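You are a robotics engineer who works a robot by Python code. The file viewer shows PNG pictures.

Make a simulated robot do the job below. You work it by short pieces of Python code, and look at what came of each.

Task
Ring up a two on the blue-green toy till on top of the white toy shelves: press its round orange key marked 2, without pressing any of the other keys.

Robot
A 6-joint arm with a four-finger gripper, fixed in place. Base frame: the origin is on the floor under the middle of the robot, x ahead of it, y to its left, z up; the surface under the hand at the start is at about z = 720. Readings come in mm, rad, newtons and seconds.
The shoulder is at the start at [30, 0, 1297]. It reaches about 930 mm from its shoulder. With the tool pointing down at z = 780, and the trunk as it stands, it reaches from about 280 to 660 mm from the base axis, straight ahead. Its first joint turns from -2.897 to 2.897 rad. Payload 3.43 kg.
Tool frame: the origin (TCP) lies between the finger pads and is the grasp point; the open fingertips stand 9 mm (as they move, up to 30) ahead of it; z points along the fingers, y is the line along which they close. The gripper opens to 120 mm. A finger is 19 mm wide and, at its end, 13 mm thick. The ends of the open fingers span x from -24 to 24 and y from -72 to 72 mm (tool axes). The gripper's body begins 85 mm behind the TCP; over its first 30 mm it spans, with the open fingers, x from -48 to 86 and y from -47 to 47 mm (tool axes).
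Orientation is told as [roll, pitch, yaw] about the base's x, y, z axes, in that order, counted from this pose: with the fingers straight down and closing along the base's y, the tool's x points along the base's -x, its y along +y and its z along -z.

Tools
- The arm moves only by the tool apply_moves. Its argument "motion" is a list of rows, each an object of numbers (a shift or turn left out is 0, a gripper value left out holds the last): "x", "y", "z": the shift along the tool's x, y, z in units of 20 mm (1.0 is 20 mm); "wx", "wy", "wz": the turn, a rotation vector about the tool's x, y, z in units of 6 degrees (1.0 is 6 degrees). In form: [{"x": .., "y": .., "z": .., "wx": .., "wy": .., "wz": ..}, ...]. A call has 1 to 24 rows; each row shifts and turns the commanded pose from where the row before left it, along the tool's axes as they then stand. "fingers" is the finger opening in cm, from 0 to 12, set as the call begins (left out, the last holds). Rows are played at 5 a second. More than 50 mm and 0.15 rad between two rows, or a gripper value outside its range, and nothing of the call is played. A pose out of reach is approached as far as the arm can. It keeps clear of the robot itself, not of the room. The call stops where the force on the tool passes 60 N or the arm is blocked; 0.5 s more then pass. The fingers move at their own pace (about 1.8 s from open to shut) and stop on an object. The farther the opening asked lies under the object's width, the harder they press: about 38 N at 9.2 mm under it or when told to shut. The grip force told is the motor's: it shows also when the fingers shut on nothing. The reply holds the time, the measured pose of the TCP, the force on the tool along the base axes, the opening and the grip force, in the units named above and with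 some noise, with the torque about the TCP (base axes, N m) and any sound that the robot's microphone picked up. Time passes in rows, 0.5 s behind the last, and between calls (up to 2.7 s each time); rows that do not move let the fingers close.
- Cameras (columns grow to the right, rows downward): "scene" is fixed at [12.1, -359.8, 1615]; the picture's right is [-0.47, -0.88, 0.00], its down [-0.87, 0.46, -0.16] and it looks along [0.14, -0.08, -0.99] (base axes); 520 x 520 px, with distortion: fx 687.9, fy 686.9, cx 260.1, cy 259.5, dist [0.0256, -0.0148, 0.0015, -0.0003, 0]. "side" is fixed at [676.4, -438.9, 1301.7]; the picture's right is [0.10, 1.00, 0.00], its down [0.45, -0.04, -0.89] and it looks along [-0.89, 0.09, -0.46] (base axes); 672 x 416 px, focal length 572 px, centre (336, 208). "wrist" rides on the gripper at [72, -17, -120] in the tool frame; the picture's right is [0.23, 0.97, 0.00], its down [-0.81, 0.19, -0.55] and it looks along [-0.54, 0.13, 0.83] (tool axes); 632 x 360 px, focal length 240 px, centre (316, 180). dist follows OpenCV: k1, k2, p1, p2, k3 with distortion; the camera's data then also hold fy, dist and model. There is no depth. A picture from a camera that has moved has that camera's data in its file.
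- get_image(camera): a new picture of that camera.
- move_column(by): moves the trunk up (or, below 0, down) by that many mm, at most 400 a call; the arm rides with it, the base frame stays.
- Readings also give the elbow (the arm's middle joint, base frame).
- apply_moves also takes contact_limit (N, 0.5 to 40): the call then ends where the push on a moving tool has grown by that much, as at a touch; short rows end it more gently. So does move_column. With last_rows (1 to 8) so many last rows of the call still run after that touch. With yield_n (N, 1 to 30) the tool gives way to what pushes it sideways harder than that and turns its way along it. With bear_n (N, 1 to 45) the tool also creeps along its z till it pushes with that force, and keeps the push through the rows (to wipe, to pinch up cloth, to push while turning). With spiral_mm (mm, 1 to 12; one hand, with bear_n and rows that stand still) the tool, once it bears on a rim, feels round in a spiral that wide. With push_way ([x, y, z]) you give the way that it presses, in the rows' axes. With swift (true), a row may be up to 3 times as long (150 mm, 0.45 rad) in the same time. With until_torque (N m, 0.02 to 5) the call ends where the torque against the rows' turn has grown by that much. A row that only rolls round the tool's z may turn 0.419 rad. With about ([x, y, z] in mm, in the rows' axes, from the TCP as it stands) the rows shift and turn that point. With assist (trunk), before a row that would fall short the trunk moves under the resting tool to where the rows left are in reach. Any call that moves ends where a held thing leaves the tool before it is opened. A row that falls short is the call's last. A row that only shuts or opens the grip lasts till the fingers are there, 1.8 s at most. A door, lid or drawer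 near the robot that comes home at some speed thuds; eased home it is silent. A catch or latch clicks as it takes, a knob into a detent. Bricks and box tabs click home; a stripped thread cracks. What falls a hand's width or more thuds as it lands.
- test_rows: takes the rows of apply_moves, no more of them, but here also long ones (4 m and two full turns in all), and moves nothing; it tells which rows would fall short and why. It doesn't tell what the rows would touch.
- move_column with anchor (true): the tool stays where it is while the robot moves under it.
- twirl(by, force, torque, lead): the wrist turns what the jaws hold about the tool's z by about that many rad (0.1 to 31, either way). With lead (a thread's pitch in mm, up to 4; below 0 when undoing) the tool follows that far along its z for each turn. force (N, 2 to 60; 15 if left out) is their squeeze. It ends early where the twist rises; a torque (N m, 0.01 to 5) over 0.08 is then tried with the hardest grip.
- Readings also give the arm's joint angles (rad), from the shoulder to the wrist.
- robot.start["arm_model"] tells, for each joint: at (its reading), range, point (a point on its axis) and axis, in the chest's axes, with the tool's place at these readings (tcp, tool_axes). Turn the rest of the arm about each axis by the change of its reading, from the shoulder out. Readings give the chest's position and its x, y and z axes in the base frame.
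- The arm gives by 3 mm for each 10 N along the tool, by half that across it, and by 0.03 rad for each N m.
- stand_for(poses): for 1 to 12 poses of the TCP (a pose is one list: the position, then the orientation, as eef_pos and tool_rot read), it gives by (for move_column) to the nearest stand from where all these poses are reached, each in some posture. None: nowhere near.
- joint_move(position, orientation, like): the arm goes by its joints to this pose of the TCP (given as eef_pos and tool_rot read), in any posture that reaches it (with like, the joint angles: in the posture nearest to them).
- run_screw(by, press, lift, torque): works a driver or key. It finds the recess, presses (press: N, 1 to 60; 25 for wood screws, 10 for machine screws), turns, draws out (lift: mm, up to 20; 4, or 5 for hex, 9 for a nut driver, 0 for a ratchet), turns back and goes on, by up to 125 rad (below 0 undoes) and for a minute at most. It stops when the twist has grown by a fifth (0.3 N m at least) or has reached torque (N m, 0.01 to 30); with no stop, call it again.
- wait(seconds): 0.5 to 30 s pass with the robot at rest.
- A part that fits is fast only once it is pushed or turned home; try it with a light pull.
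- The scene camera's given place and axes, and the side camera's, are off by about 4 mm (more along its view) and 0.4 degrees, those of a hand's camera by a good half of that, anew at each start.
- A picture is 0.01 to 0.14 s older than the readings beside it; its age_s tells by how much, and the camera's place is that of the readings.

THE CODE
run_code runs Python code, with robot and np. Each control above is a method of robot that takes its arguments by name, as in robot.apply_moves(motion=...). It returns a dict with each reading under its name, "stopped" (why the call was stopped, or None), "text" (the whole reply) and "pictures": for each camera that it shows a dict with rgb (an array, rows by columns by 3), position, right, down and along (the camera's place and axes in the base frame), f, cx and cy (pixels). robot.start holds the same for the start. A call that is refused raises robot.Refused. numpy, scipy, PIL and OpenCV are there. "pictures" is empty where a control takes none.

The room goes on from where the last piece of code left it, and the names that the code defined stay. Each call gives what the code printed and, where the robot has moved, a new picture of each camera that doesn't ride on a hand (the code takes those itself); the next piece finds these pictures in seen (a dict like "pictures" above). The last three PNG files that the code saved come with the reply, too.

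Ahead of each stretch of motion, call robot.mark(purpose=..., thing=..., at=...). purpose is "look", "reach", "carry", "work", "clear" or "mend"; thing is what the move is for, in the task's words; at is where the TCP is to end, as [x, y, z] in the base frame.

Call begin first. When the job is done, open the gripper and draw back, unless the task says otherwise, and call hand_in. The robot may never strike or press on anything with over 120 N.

Request:
begin()

```text
The code runs in /workdir/runs/start0.
clock: 0.0
eef_pos: [210.4, -448.1, 1100.0]
tool_rot: [-0.001, 0.002, 0.0]
contact_force: [-0.9, 0.5, 0.2]
torque: [0.01, -0.01, 0.02]
grip_width: 119.5
finger_force: 0.1
joint angles: [1.189, 0.621, 0.0, 1.778, 0.0, 0.742, -1.189]
elbow: [117.9, -219.5, 1562.2]
trunk travel left (down, up): [-208.0, 232.0]
chest position: [0.6, -0.8, 1298.0]
chest axes: [[1.0, 0.0, 0.0], [0.0, 1.0, 0.0], [0.0, 0.0, 1.0]]
at 0 s; pictures: scene, side
```

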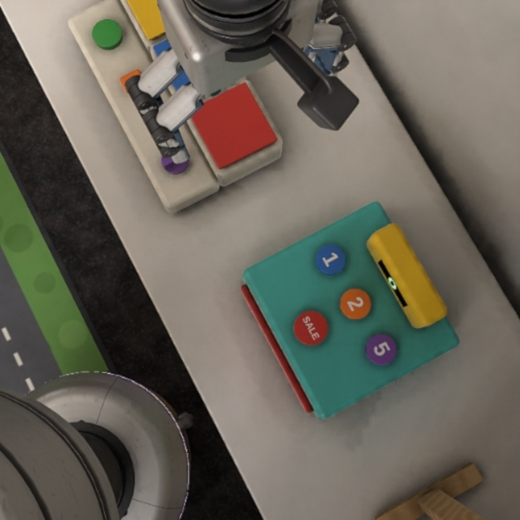

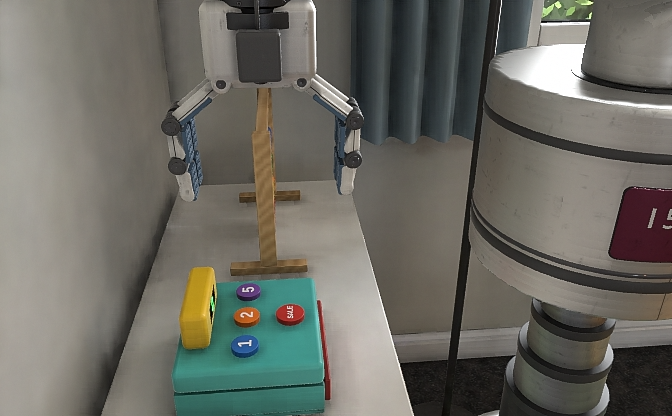

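```python
import cv2
from PIL import Image
print({k:v for k,v in robot.start.items() if k not in('pictures',)})
P={}
for c in ['scene','side','wrist']:
    r=robot.get_image(camera=c)
    P[c]=r['pictures'][c]
    print(c,{k:v for k,v in P[c].items() if k!='rgb'})
Image.fromarray(P['scene']['rgb']).crop((230,180,470,430)).resize((960,1000),Image.LANCZOS).save('a.png')
Image.fromarray(P['side']['rgb']).crop((160,250,350,416)).resize((1140,996),Image.LANCZOS).save('b.png')
Image.fromarray(P['wrist']['rgb']).resize((1264,720),Image.LANCZOS).save('c.png')
```

```text
{'stopped': None, 'text': 'clock: 0.0\neef_pos: [210.4, -448.1, 1100.0]\ntool_rot: [-0.001, 0.002, 0.0]\ncontact_force: [-0.9, 0.5, 0.2]\ntorque: [0.01, -0.01, 0.02]\ngrip_width: 119.5\nfinger_force: 0.1\njoint angles: [1.189, 0.621, 0.0, 1.778, 0.0, 0.742, -1.189]\nelbow: [117.9, -219.5, 1562.2]\ntrunk travel left (down, up): [-208.0, 232.0]\nchest position: [0.6, -0.8, 1298.0]\nchest axes: [[1.0, 0.0, 0.0], [0.0, 1.0, 0.0], [0.0, 0.0, 1.0]]', 'clock': 0.0, 'eef_pos': [210.4, -448.1, 1100.0], 'tool_rot': [-0.001, 0.002, 0.0], 'contact_force': [-0.9, 0.5, 0.2], 'torque': [0.01, -0.01, 0.02], 'grip_width': 119.5, 'finger_force': 0.1, 'joint angles': [1.189, 0.621, 0.0, 1.778, 0.0, 0.742, -1.189], 'elbow': [117.9, -219.5, 1562.2], 'trunk travel left (down, up)': [-208.0, 232.0], 'chest position': [0.6, -0.8, 1298.0], 'chest axes': [[1.0, 0.0, 0.0], [0.0, 1.0, 0.0], [0.0, 0.0, 1.0]], 'arm_model': {'at': [1.18787, 0.62134, 0.0, 1.77814, 0.0, 0.74229, -1.18787], 'range': [[-2.86234, 2.86234], [-1.46608, 2.05949], [0.0, 0.0], [0.03491, 2.56563], [-2.86234, 2.86234], [-2.00713, 2.00713], [-3.00197, 3.00197]], 'point': [[30.0, 0.0, -163.8], [30.0, 0.0, 0.0], [53.1, -57.3, 86.3], [118.2, -218.8, 266.0], [154.7, -309.6,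 214.0], [210.8, -448.8, 50.4], [210.8, -448.8, -19.6]], 'axis': [[0.0, 0.0, -1.0], [0.9276, 0.3737, 0.0], [0.0, 0.0, 0.0], [0.9276, 0.3737, 0.0], [0.2526, -0.627, -0.737], [0.9275, 0.3737, -0.0001], [-0.0001, 0.0, -1.0]], 'slides': [False, False, False, False, False, False, False], 'tcp': [210.8, -448.8, -197.6], 'tool_axes': [[-1.0, 0.0, 0.0001], [0.0, 1.0, 0.0], [-0.0001, 0.0, -1.0]]}}
scene {'position': array([  12.1, -359.8, 1615. ]), 'right': array([-0.4711, -0.8821,  0.    ]), 'down': array([-0.8703,  0.4648, -0.1629]), 'along': array([ 0.1437, -0.0767, -0.9866]), 'f': 687.9, 'cx': 260.1, 'cy': 259.5, 'fy': 686.9, 'dist': array([ 0.0256, -0.0148,  0.0015, -0.0003,  0.    ]), 'model': 'radial', 'age_s': 0.097}
side {'position': array([ 676.4, -438.9, 1301.7]), 'right': array([0.0964, 0.9953, 0.    ]), 'down': array([ 0.4538, -0.044 , -0.89  ]), 'along': array([-0.8859,  0.0858, -0.4559]), 'f': 571.5, 'cx': 336.0, 'cy': 208.0, 'age_s': 0.086}
wrist {'position': array([ 138.1, -466.6, 1218.6]), 'right': array([-2.305e-01,  9.730e-01, -3.000e-04]), 'down': array([0.8109, 0.1923, 0.5526]), 'along': array([ 0.5377,  0.1272, -0.8334]), 'f': 239.5, 'cx': 316.0, 'cy': 180.0, 'age_s': 0.09}
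at 0 s; pictures: a.png, b.png, c.png
```

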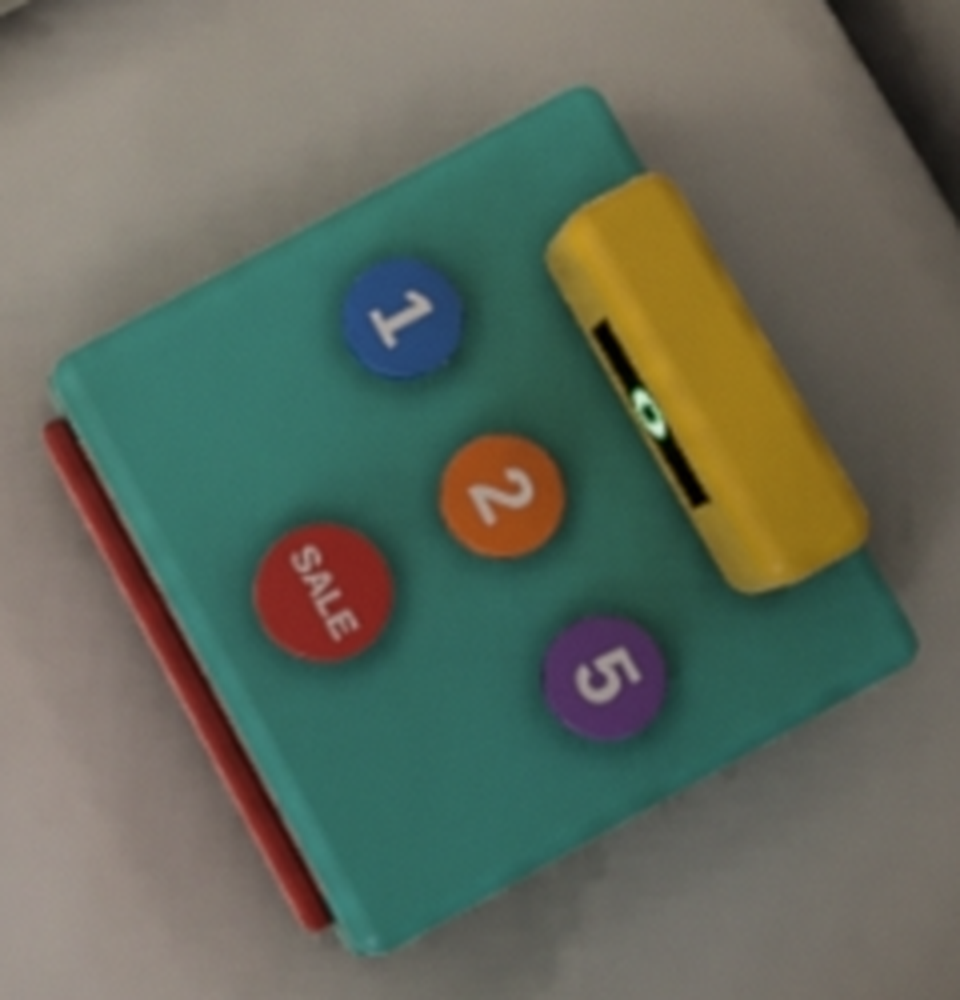

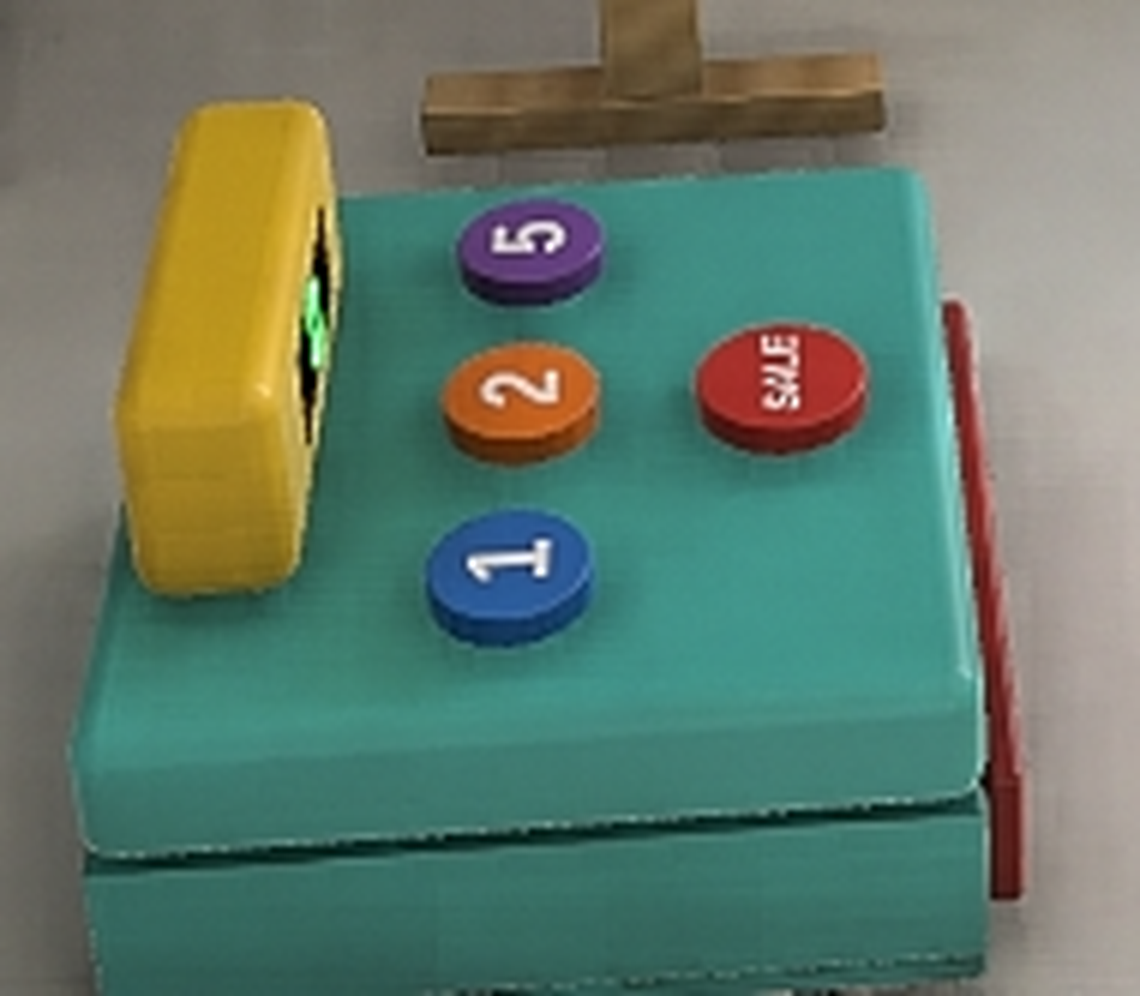

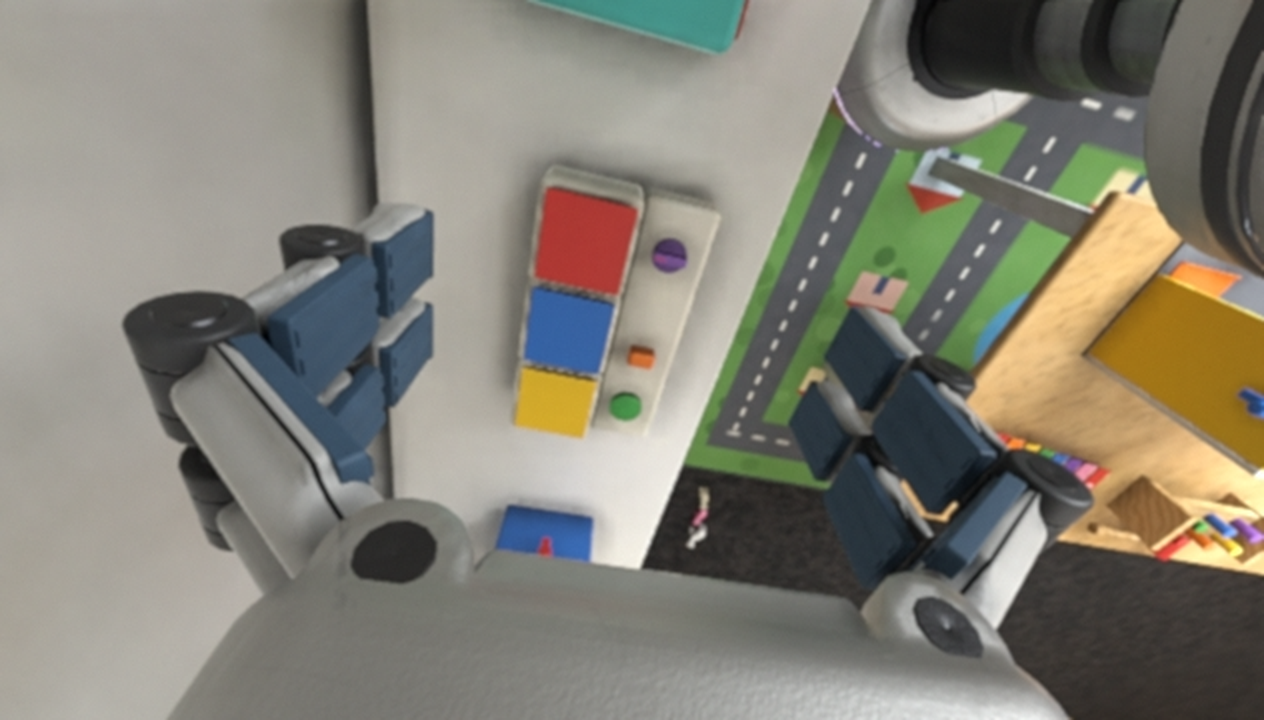

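```python
def ray(p,u,v):
    if 'dist' in p:
        K=np.array([[p['f'],0,p['cx']],[0,p['fy'],p['cy']],[0,0,1]])
        x,y=cv2.undistortPoints(np.array([[[u,v]]],float),K,np.array(p['dist']))[0,0]
    else:
        x,y=(u-p['cx'])/p['f'],(v-p['cy'])/p['f']
    d=x*p['right']+y*p['down']+p['along']
    return np.array(p['position']),d/np.linalg.norm(d)
def tri(rs):
    A=np.zeros((3,3));b=np.zeros(3)
    for o,d in rs:
        M=np.eye(3)-np.outer(d,d);A+=M;b+=M@o
    X=np.linalg.solve(A,b)
    return X,[round(float(np.linalg.norm(np.cross(X-o,d))),1) for o,d in rs]
def atz(r,z):
    o,d=r;return o+d*(z-o[2])/d[2]
def proj(p,X):
    q=np.array(X)-p['position'];c=np.array([q@p['right'],q@p['down'],q@p['along']])
    if 'dist' in p:
        K=np.array([[p['f'],0,p['cx']],[0,p['fy'],p['cy']],[0,0,1]])
        return cv2.projectPoints(c[None],np.zeros(3),np.zeros(3),K,np.array(p['dist']))[0][0,0]
    return np.array([p['cx']+p['f']*c[0]/c[2],p['cy']+p['f']*c[1]/c[2]])
sc=lambda u,v:ray(P['scene'],230+u/4-.5,180+v/4-.5)
sd=lambda u,v:ray(P['side'],160+u/6-.5,250+v/6-.5)
K={}
for n,a,b in [('1',(403,316),(511,562)),('2',(503,495),(521,391)),('5',(606,678),(532,241)),('S',(324,592),(781,375)),('disp_corner',(590,230),(262,392)),('front_corner',(62,372),(962,690)),('front_corner2',(375,940),(915,175))]:
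    X,e=tri([sc(*a),sd(*b)]);K[n]=X;print(n,X.round(1),e)
z=K['2'][2]
print('diam',np.linalg.norm(atz(sc(441,495),z)-atz(sc(565,495),z)),np.linalg.norm(atz(sc(254,592),z)-atz(sc(394,592),z)))
for uv in [(560,235),(660,172),(868,530),(760,590)]:
    print(atz(sc(*uv),K['disp_corner'][2]).round(1))
print('abacus foot',tri([ray(P['scene'],473,464),ray(P['side'],230.5,267)]))
Image.fromarray(P['side']['rgb']).crop((140,0,400,290)).resize((1040,1160),Image.LANCZOS).save('b.png')
Image.fromarray(P['scene']['rgb']).resize((1040,1040),Image.LANCZOS).save('a.png')
```

```text
1 [  91.2 -498.5  810.1] [2.1, 2.1]
2 [  30.8 -498.8  809.3] [2.3, 2.3]
5 [ -29.7 -498.8  808.7] [2.1, 2.1]
S [  30.5 -438.8  809.4] [2.4, 2.4]
disp_corner [  83.7 -548.5  853.5] [1.1, 1.1]
front_corner [ 125.5 -403.   797.1] [3.1, 3.1]
front_corner2 [ -64.1 -403.3  799. ] [1.3, 1.3]
diam 36.36495642779259 40.84800293363334
[  86.4 -539.2  853.5]
[  88.9 -573.1  853.5]
[ -26.  -573.1  853.5]
[ -26.3 -538.4  853.5]
abacus foot (array([-208.21019   , -541.90284116,  735.56795865]), [2.9, 2.9])
at 0 s; pictures: b.png, a.png
```

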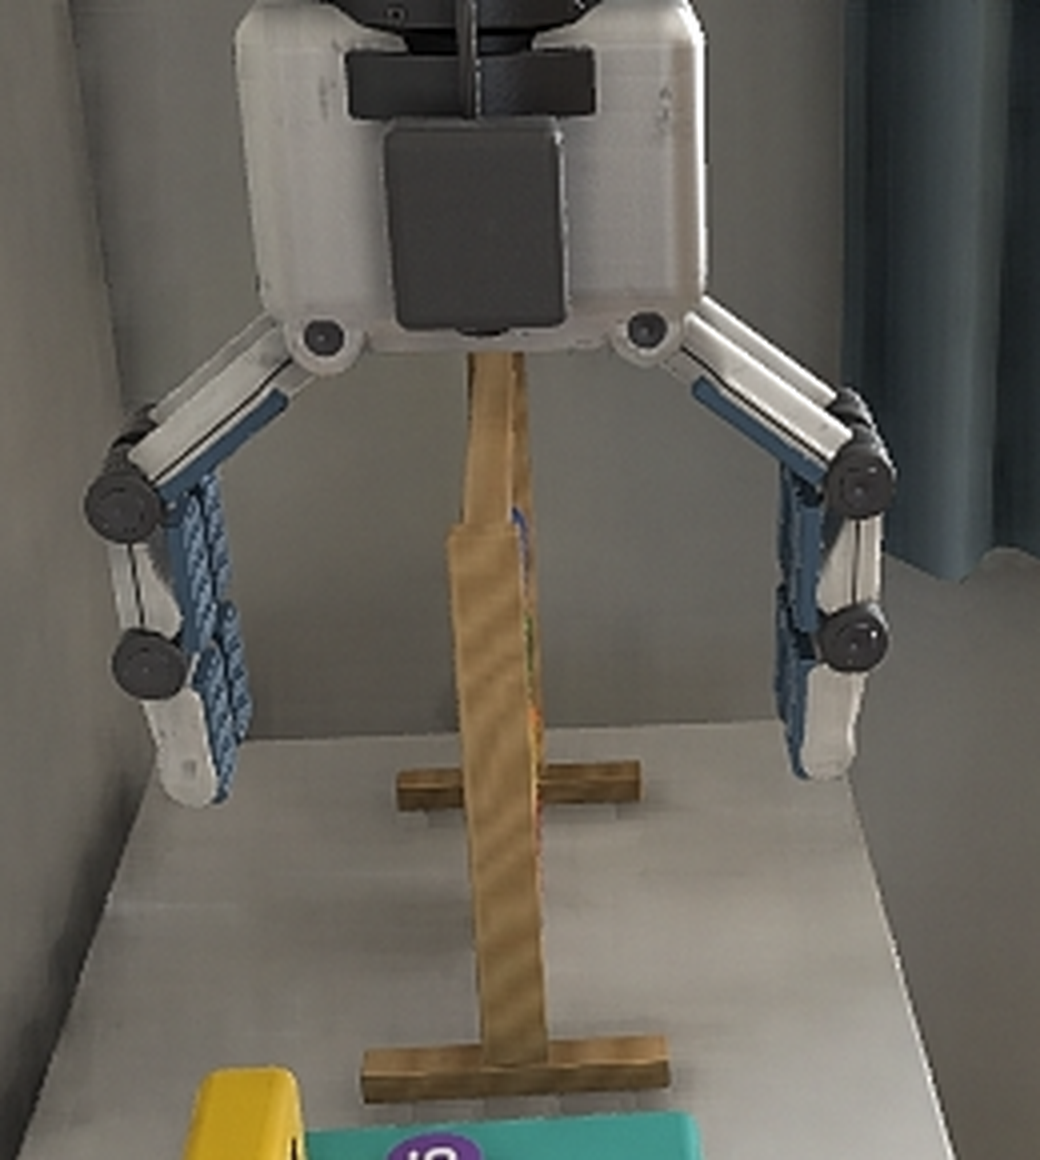

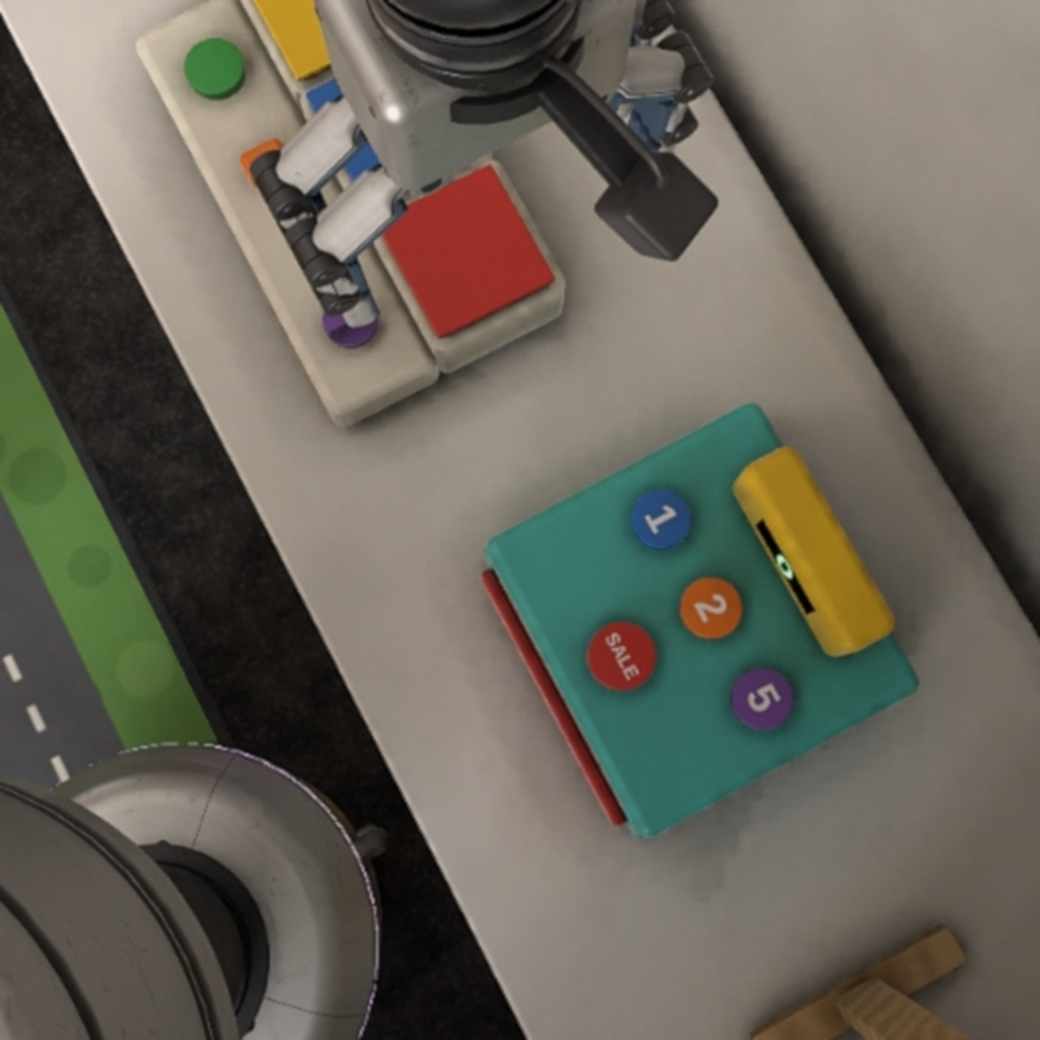

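```python
from scipy.spatial.transform import Rotation as Rot
R0=np.diag([-1.,1,-1])
def rows_for(pts,start):
    out=[];p=np.array(start,float)
    for q in pts:
        d=R0.T@(np.array(q)-p)/20;p=np.array(q)
        out.append(dict(x=float(d[0]),y=float(d[1]),z=float(d[2])))
    return out
p0=np.array(robot.start['eef_pos']);p2=np.array([30.8,-498.8,885.]);p1=np.array([45,-495,1010.])
N=14
s=np.arange(1,N+1)/N;s=s*s*(3-2*s)
pts=[(1-t)**2*p0+2*t*(1-t)*p1+t*t*p2 for t in s]
rows=rows_for(pts,p0)
print([round(20*np.linalg.norm(list(r.values()))) for r in rows])
t=robot.test_rows(motion=rows);print(t['text'])
print(robot.test_rows(motion=rows+[dict(z=2),dict(z=2)])['text'])
```

```text
[6, 15, 23, 28, 31, 32, 31, 29, 27, 24, 20, 16, 10, 4]
every row is in reach
every row is in reach
at 0 s; pictures: scene, side
```

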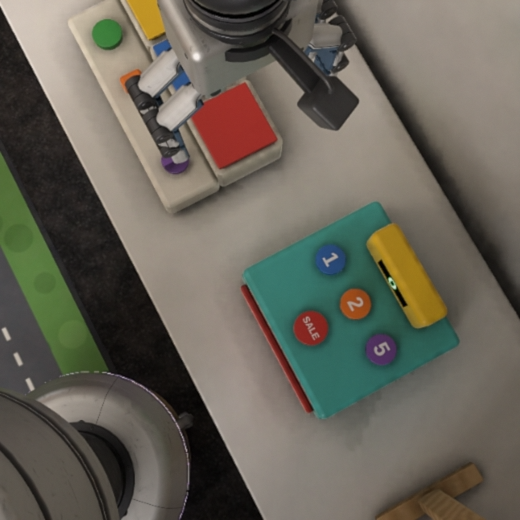

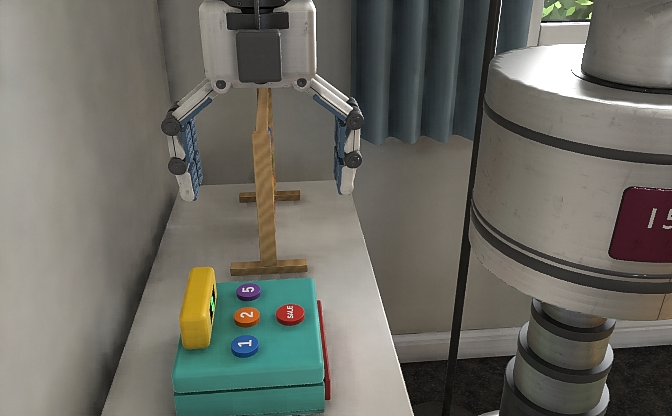

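```python
robot.mark(purpose='reach',thing='round orange key marked 2',at=p2.tolist())
r=robot.apply_moves(motion=rows,fingers=0);print(r['text'])
Q={c:robot.get_image(camera=c)['pictures'][c] for c in ['wrist','side']}
Image.fromarray(Q['wrist']['rgb']).resize((1264,720),Image.LANCZOS).save('c.png')
Image.fromarray(Q['side']['rgb']).crop((160,190,350,380)).resize((1140,1140),Image.LANCZOS).save('b.png')
for n in '125S':print(n,proj(Q['wrist'],K[n])*2)
```

```text
clock: 3.2
eef_pos: [31.0, -499.8, 885.6]
tool_rot: [-0.004, 0.001, -0.001]
contact_force: [0.2, -0.1, 0.2]
torque: [0.01, -0.02, 0.0]
grip_width: 0.0
finger_force: 30.6
joint angles: [1.571, 1.121, 0.0, 1.611, 0.002, 0.407, -1.574]
elbow: [28.5, -332.2, 1418.3]
joints allow a turn about the tool's z of: [4.538, -1.396]
trunk travel left (down, up): [-208.0, 232.0]
chest position: [0.6, -0.9, 1298.0]
chest axes: [[1.0, 0.0, 0.0], [0.0, 1.0, 0.0001], [0.0, -0.0001, 1.0]]
1 [605.40263166 369.71968152]
2 [633.51068843 255.19657445]
5 [672.72636125  97.99984578]
S [765.83365292 284.87588566]
at 3 s; pictures: scene, side, c.png, b.png
```

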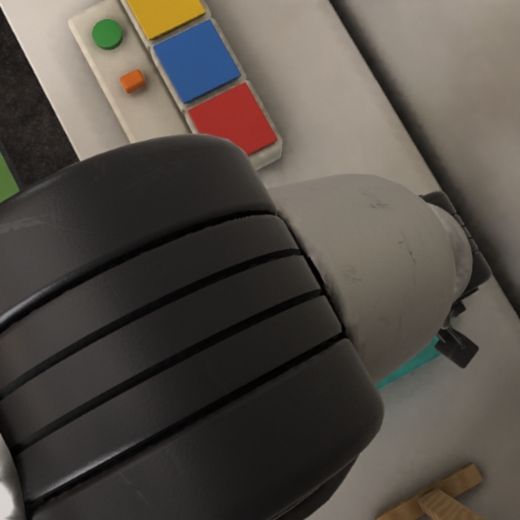

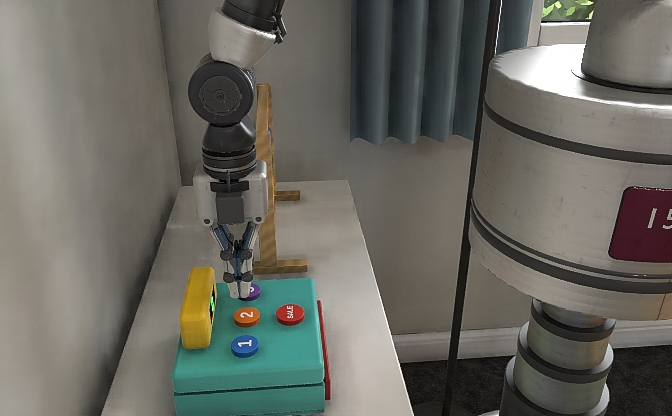

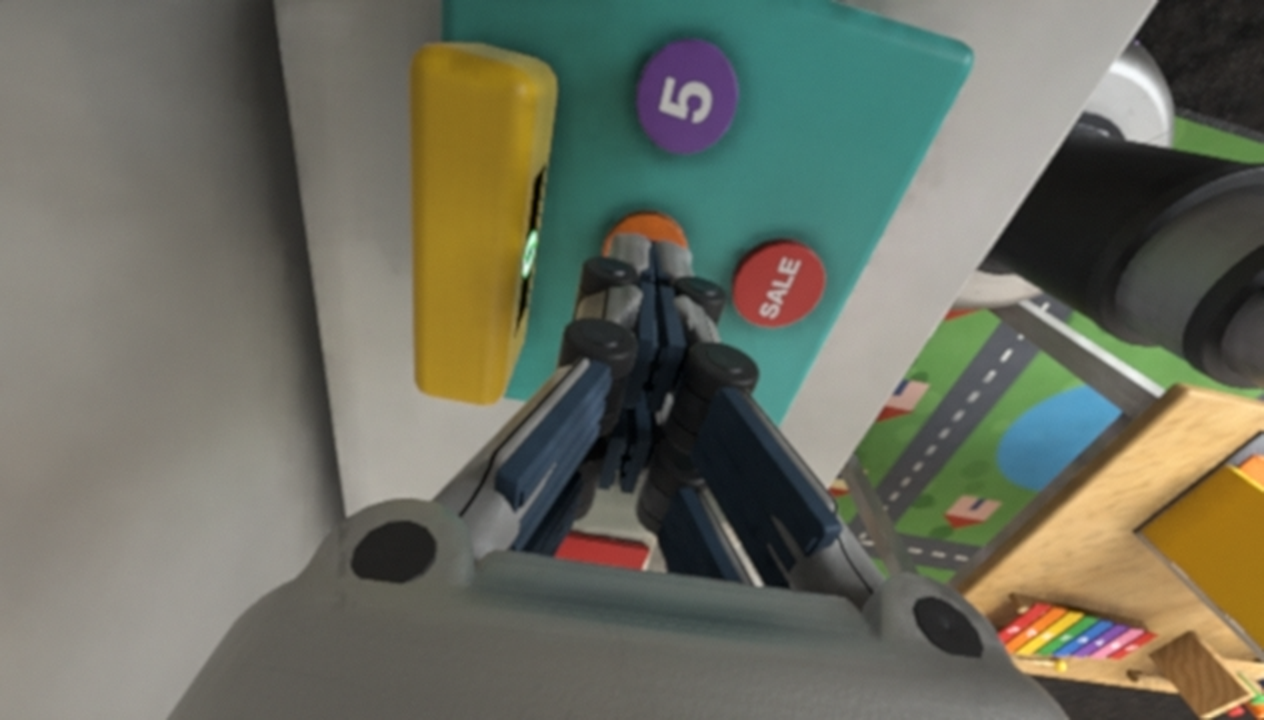

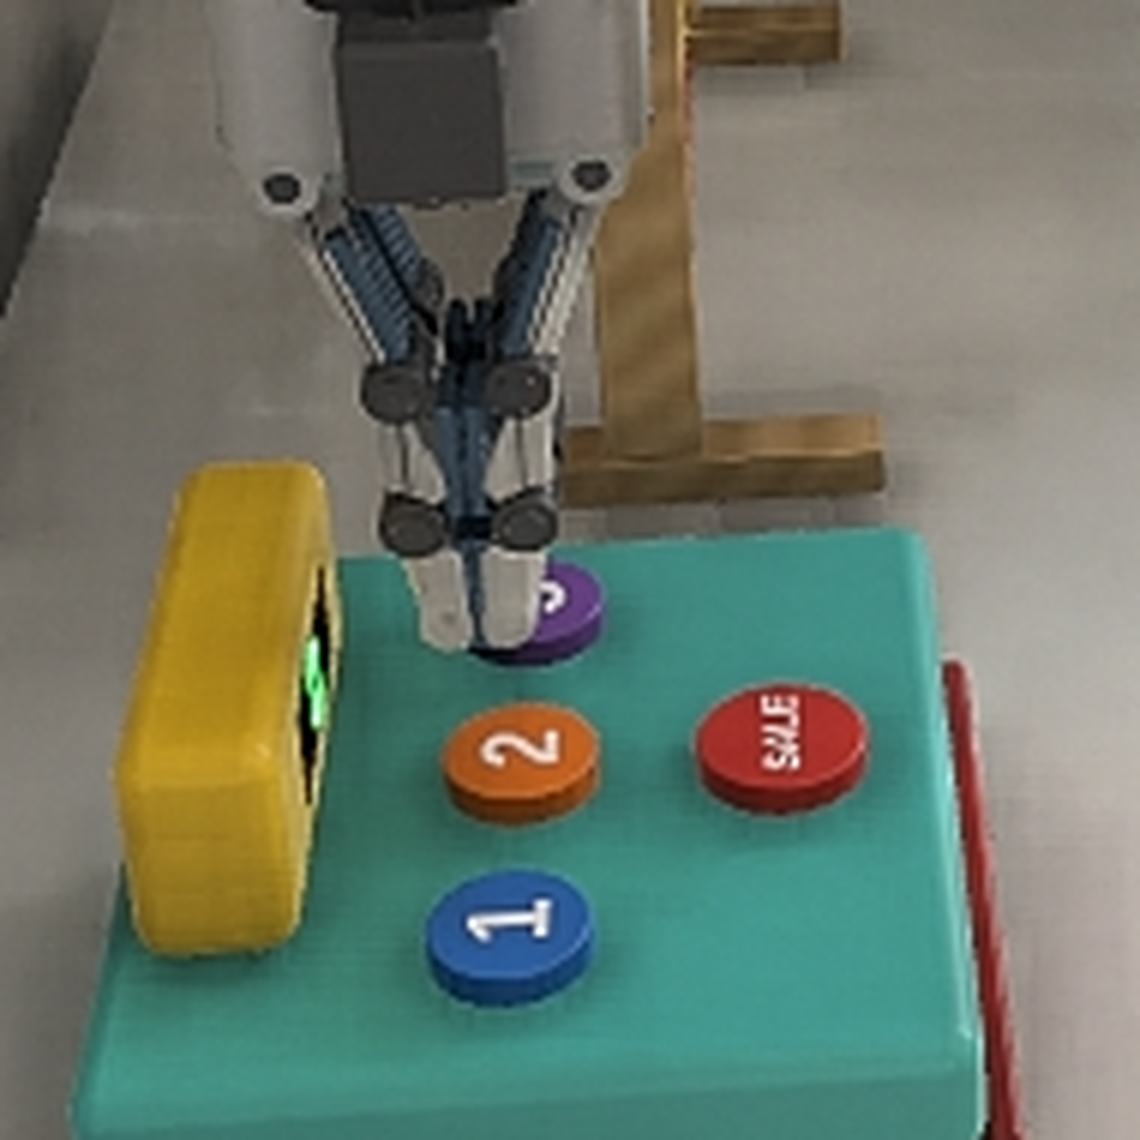

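```python
wr=lambda u,v:ray(Q['wrist'],u/2-.5,v/2-.5)
for n,w,a,b in [('5',(688,98),(606,678),(532,241)),('S',(780,285),(324,592),(781,375))]:
    print(n,atz(wr(*w),809).round(1),tri([wr(*w),sd(*b)]),tri([wr(*w),sd(*b),sc(*a)]), atz(sd(*b),809), atz(sc(*a),809))
print('2 edge',atz(wr(652,213),809))
sd2=lambda u,v:ray(Q['side'],160+u/6-.5,190+v/6-.5)
o,d=sd2(478,648);print('tip near',o+d*(55-o[0])/d[0])
o,d=wr(655,240);print('tip far',o+d*(7-o[0])/d[0])
print('key2 side',atz(sd(521,391),809))
```

```text
5 [ -31.2 -494.   809. ] (array([ -30.70529434, -497.52405246,  809.1975095 ]), [3.5, 3.5]) (array([ -30.21030189, -497.20523784,  809.26317141]), [3.3, 3.8, 0.9]) [ -29.90494063 -500.96858874  809.        ] [ -29.60765032 -496.62298432  809.        ]
S [  28.9 -433.2  809. ] (array([  28.88836402, -437.72391631,  810.31767433]), [3.8, 3.8]) (array([  29.69192947, -437.18538517,  810.23571938]), [3.6, 4.1, 1.3]) [  29.57714616 -441.21187304  809.        ] [  30.68660155 -436.41844789  809.        ]
2 edge [  11.42466195 -496.13813927  809.        ]
tip near [  55.         -505.98539809  856.65511791]
tip far [   7.         -497.71454398  854.21832957]
key2 side [  29.78302768 -501.13732333  809.        ]
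at 3 s; pictures: none, as the robot has not moved
```

```python
cur=np.array(r['eef_pos'])
pts=[[30.2,-496.2,866],[30,-495.5,846]]+[[30,-495.5,846-1.5*i] for i in range(1,15)]
rows=rows_for(pts,cur)+[dict(z=-.6),dict(z=-1.1),dict(z=-1.0)]
robot.mark(purpose='work',thing='round orange key marked 2',at=[30,-495.5,834])
r=robot.apply_moves(motion=rows,contact_limit=9,last_rows=3);print(r['text'])
Q2={c:robot.get_image(camera=c)['pictures'][c] for c in ['wrist','side']}
Image.fromarray(Q2['wrist']['rgb']).resize((1264,720),Image.LANCZOS).save('c.png')
Image.fromarray(Q2['side']['rgb']).crop((160,190,350,380)).resize((1140,1140),Image.LANCZOS).save('b.png')
```

```text
clock: 8.2
eef_pos: [29.7, -495.7, 890.3]
tool_rot: [-0.005, 0.001, -0.001]
contact_force: [0.4, -0.1, 0.5]
torque: [-0.02, -0.03, 0.0]
grip_width: 0.0
finger_force: 30.7
joint angles: [1.569, 1.1, 0.0, 1.639, 0.002, 0.396, -1.571]
elbow: [31.1, -331.5, 1424.6]
joints allow a turn about the tool's z of: [4.538, -1.396]
a touch in row 12; it went on from row 17
trunk travel left (down, up): [-208.0, 232.0]
chest position: [0.6, -0.6, 1298.0]
chest axes: [[1.0, 0.0, 0.0], [0.0, 1.0, -0.0002], [0.0, 0.0002, 1.0]]
heard: click
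at 8 s; pictures: scene, side, c.png, b.png
```

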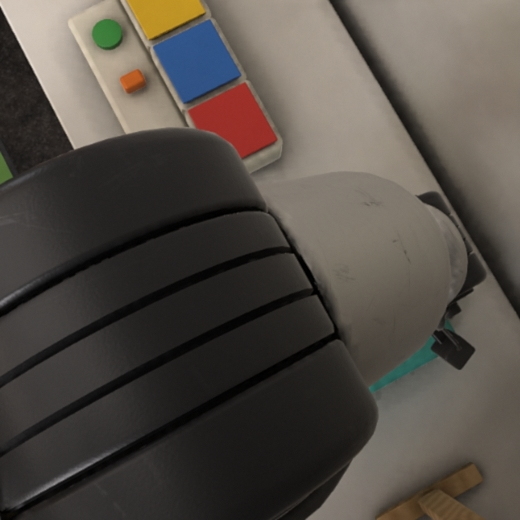

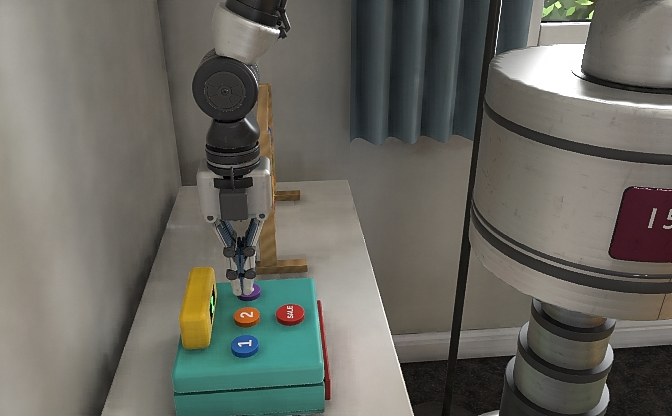

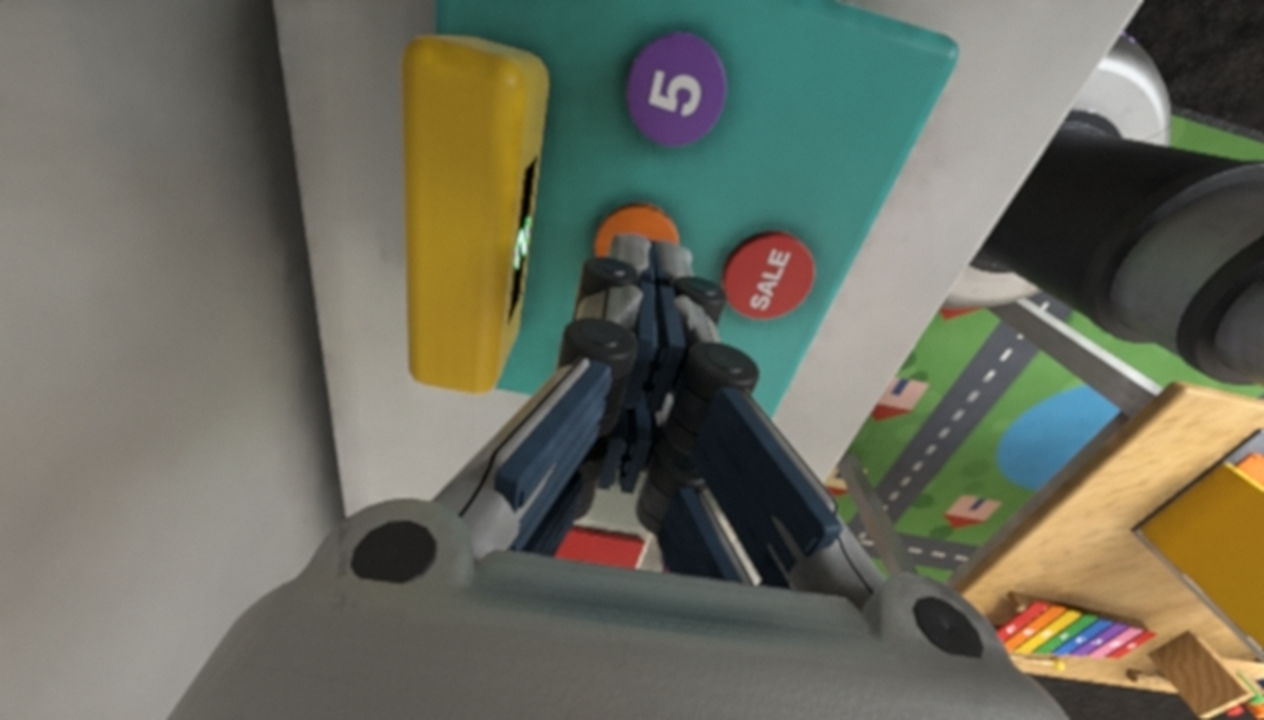

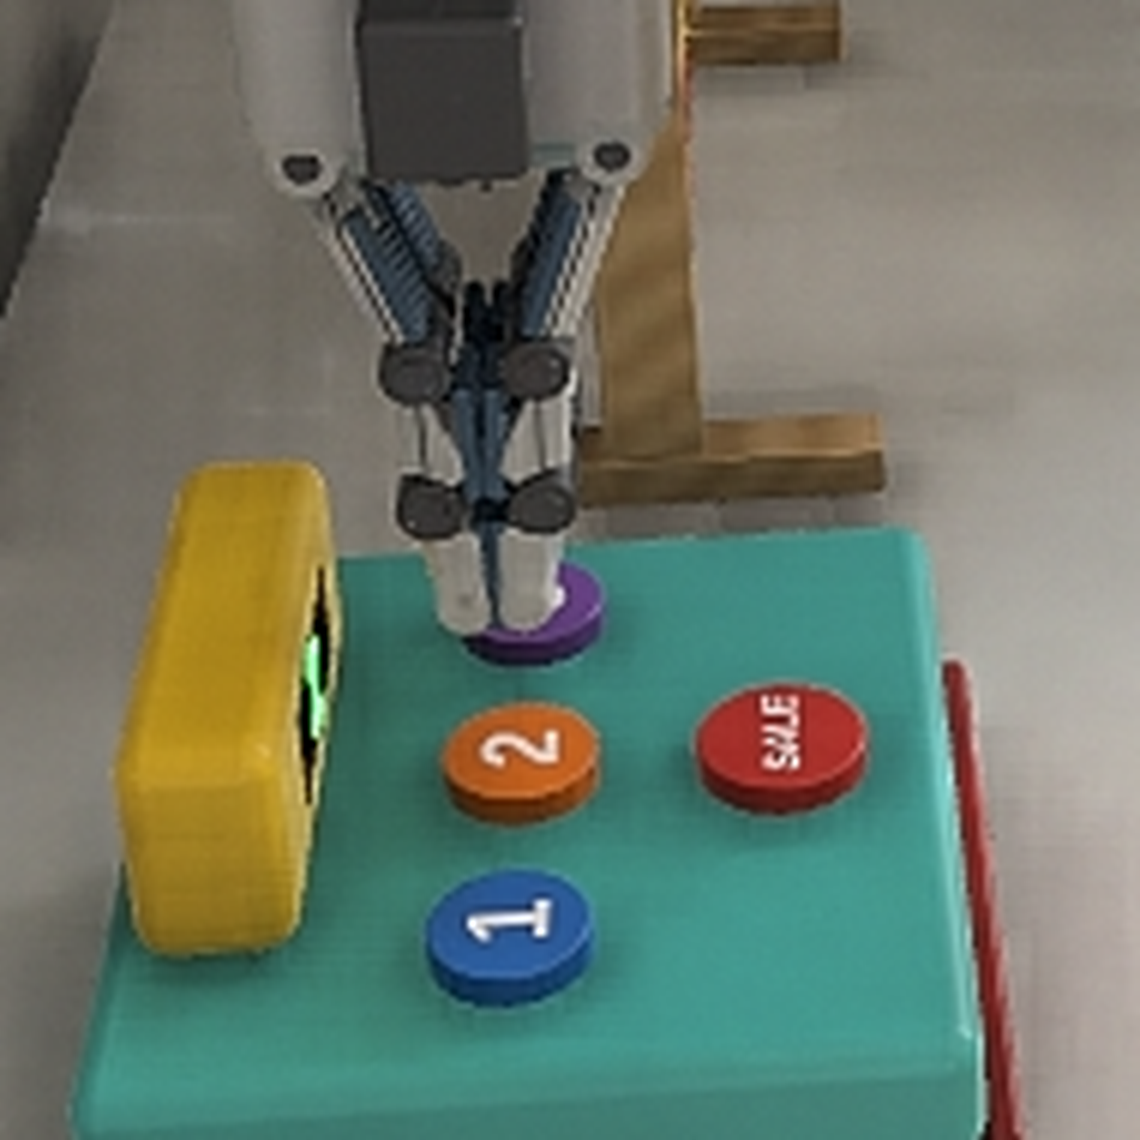

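```python
p0=np.array(r['eef_pos']);p2=np.array([50,-415,1010.]);p1=np.array([30,-485,960.])
N=9
s=np.arange(1,N+1)/N;s=s*s*(3-2*s)
pts=[(1-t)**2*p0+2*t*(1-t)*p1+t*t*p2 for t in s]
rows=rows_for(pts,p0)
t=robot.test_rows(motion=rows);print(t['text'])
if 'every row' in t['text']:
    robot.mark(purpose='clear',thing='blue-green toy till',at=p2.tolist())
    r=robot.apply_moves(motion=rows,fingers=12);print(r['text'])
    W=robot.get_image(camera='wrist')['pictures']['wrist']
    Image.fromarray(W['rgb']).resize((1264,720),Image.LANCZOS).save('c.png')
    src=np.float32([proj(W,X) for X in [(100,-536,875),(-40,-536,875),(-40,-536,785),(100,-536,785)]])
    H=cv2.getPerspectiveTransform(src,np.float32([(0,0),(560,0),(560,360),(0,360)]))
    Image.fromarray(cv2.warpPerspective(W['rgb'],H,(560,360),flags=cv2.INTER_CUBIC)).save('d.png')
```

```text
every row is in reach
clock: 10.5
eef_pos: [50.3, -415.3, 1010.6]
tool_rot: [0.001, 0.0, 0.001]
contact_force: [1.1, 0.0, -0.8]
torque: [0.0, -0.01, 0.01]
grip_width: 119.9
finger_force: 0.0
joint angles: [1.524, 0.698, 0.0, 2.047, 0.002, 0.396, -1.525]
elbow: [41.8, -255.9, 1543.6]
joints allow a turn about the tool's z of: [4.538, -1.396]
trunk travel left (down, up): [-208.0, 232.0]
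chest position: [0.5, -0.8, 1298.0]
chest axes: [[1.0, 0.0, 0.0001], [0.0, 1.0, 0.0], [-0.0001, 0.0, 1.0]]
at 11 s; pictures: scene, side, c.png, d.png
```

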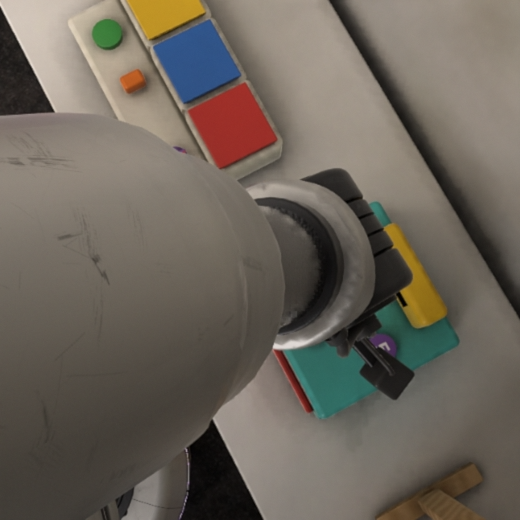

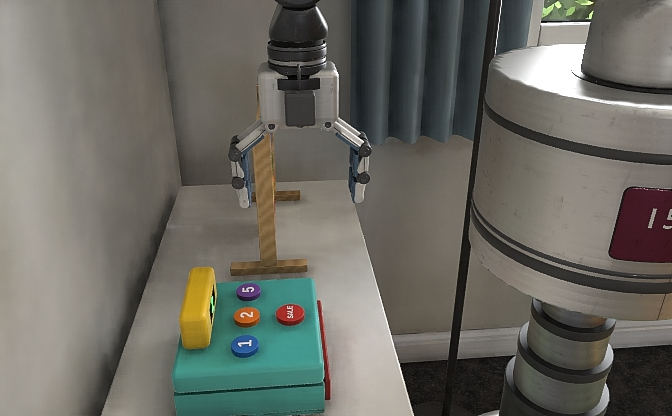

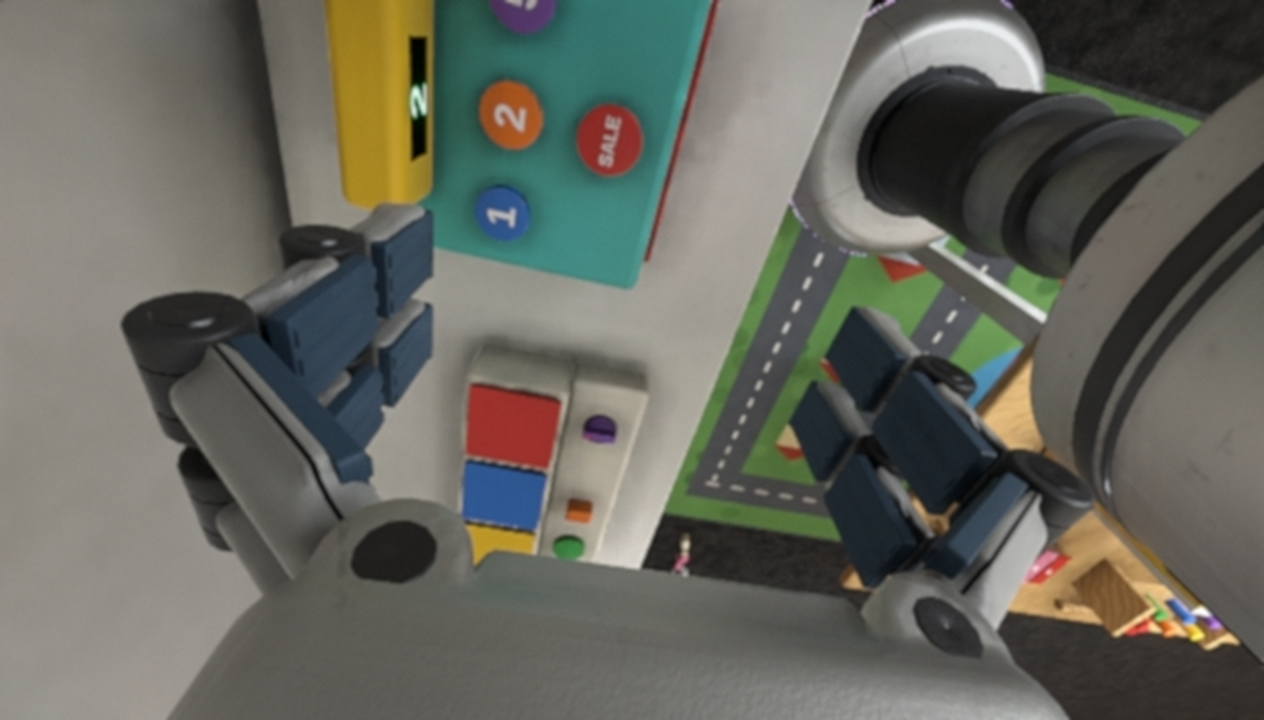

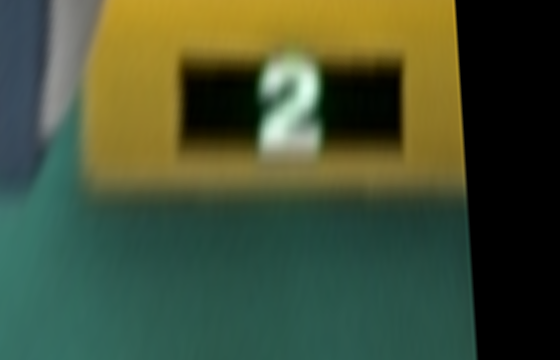

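Request:
hand_in()

```text
Handed in.
```

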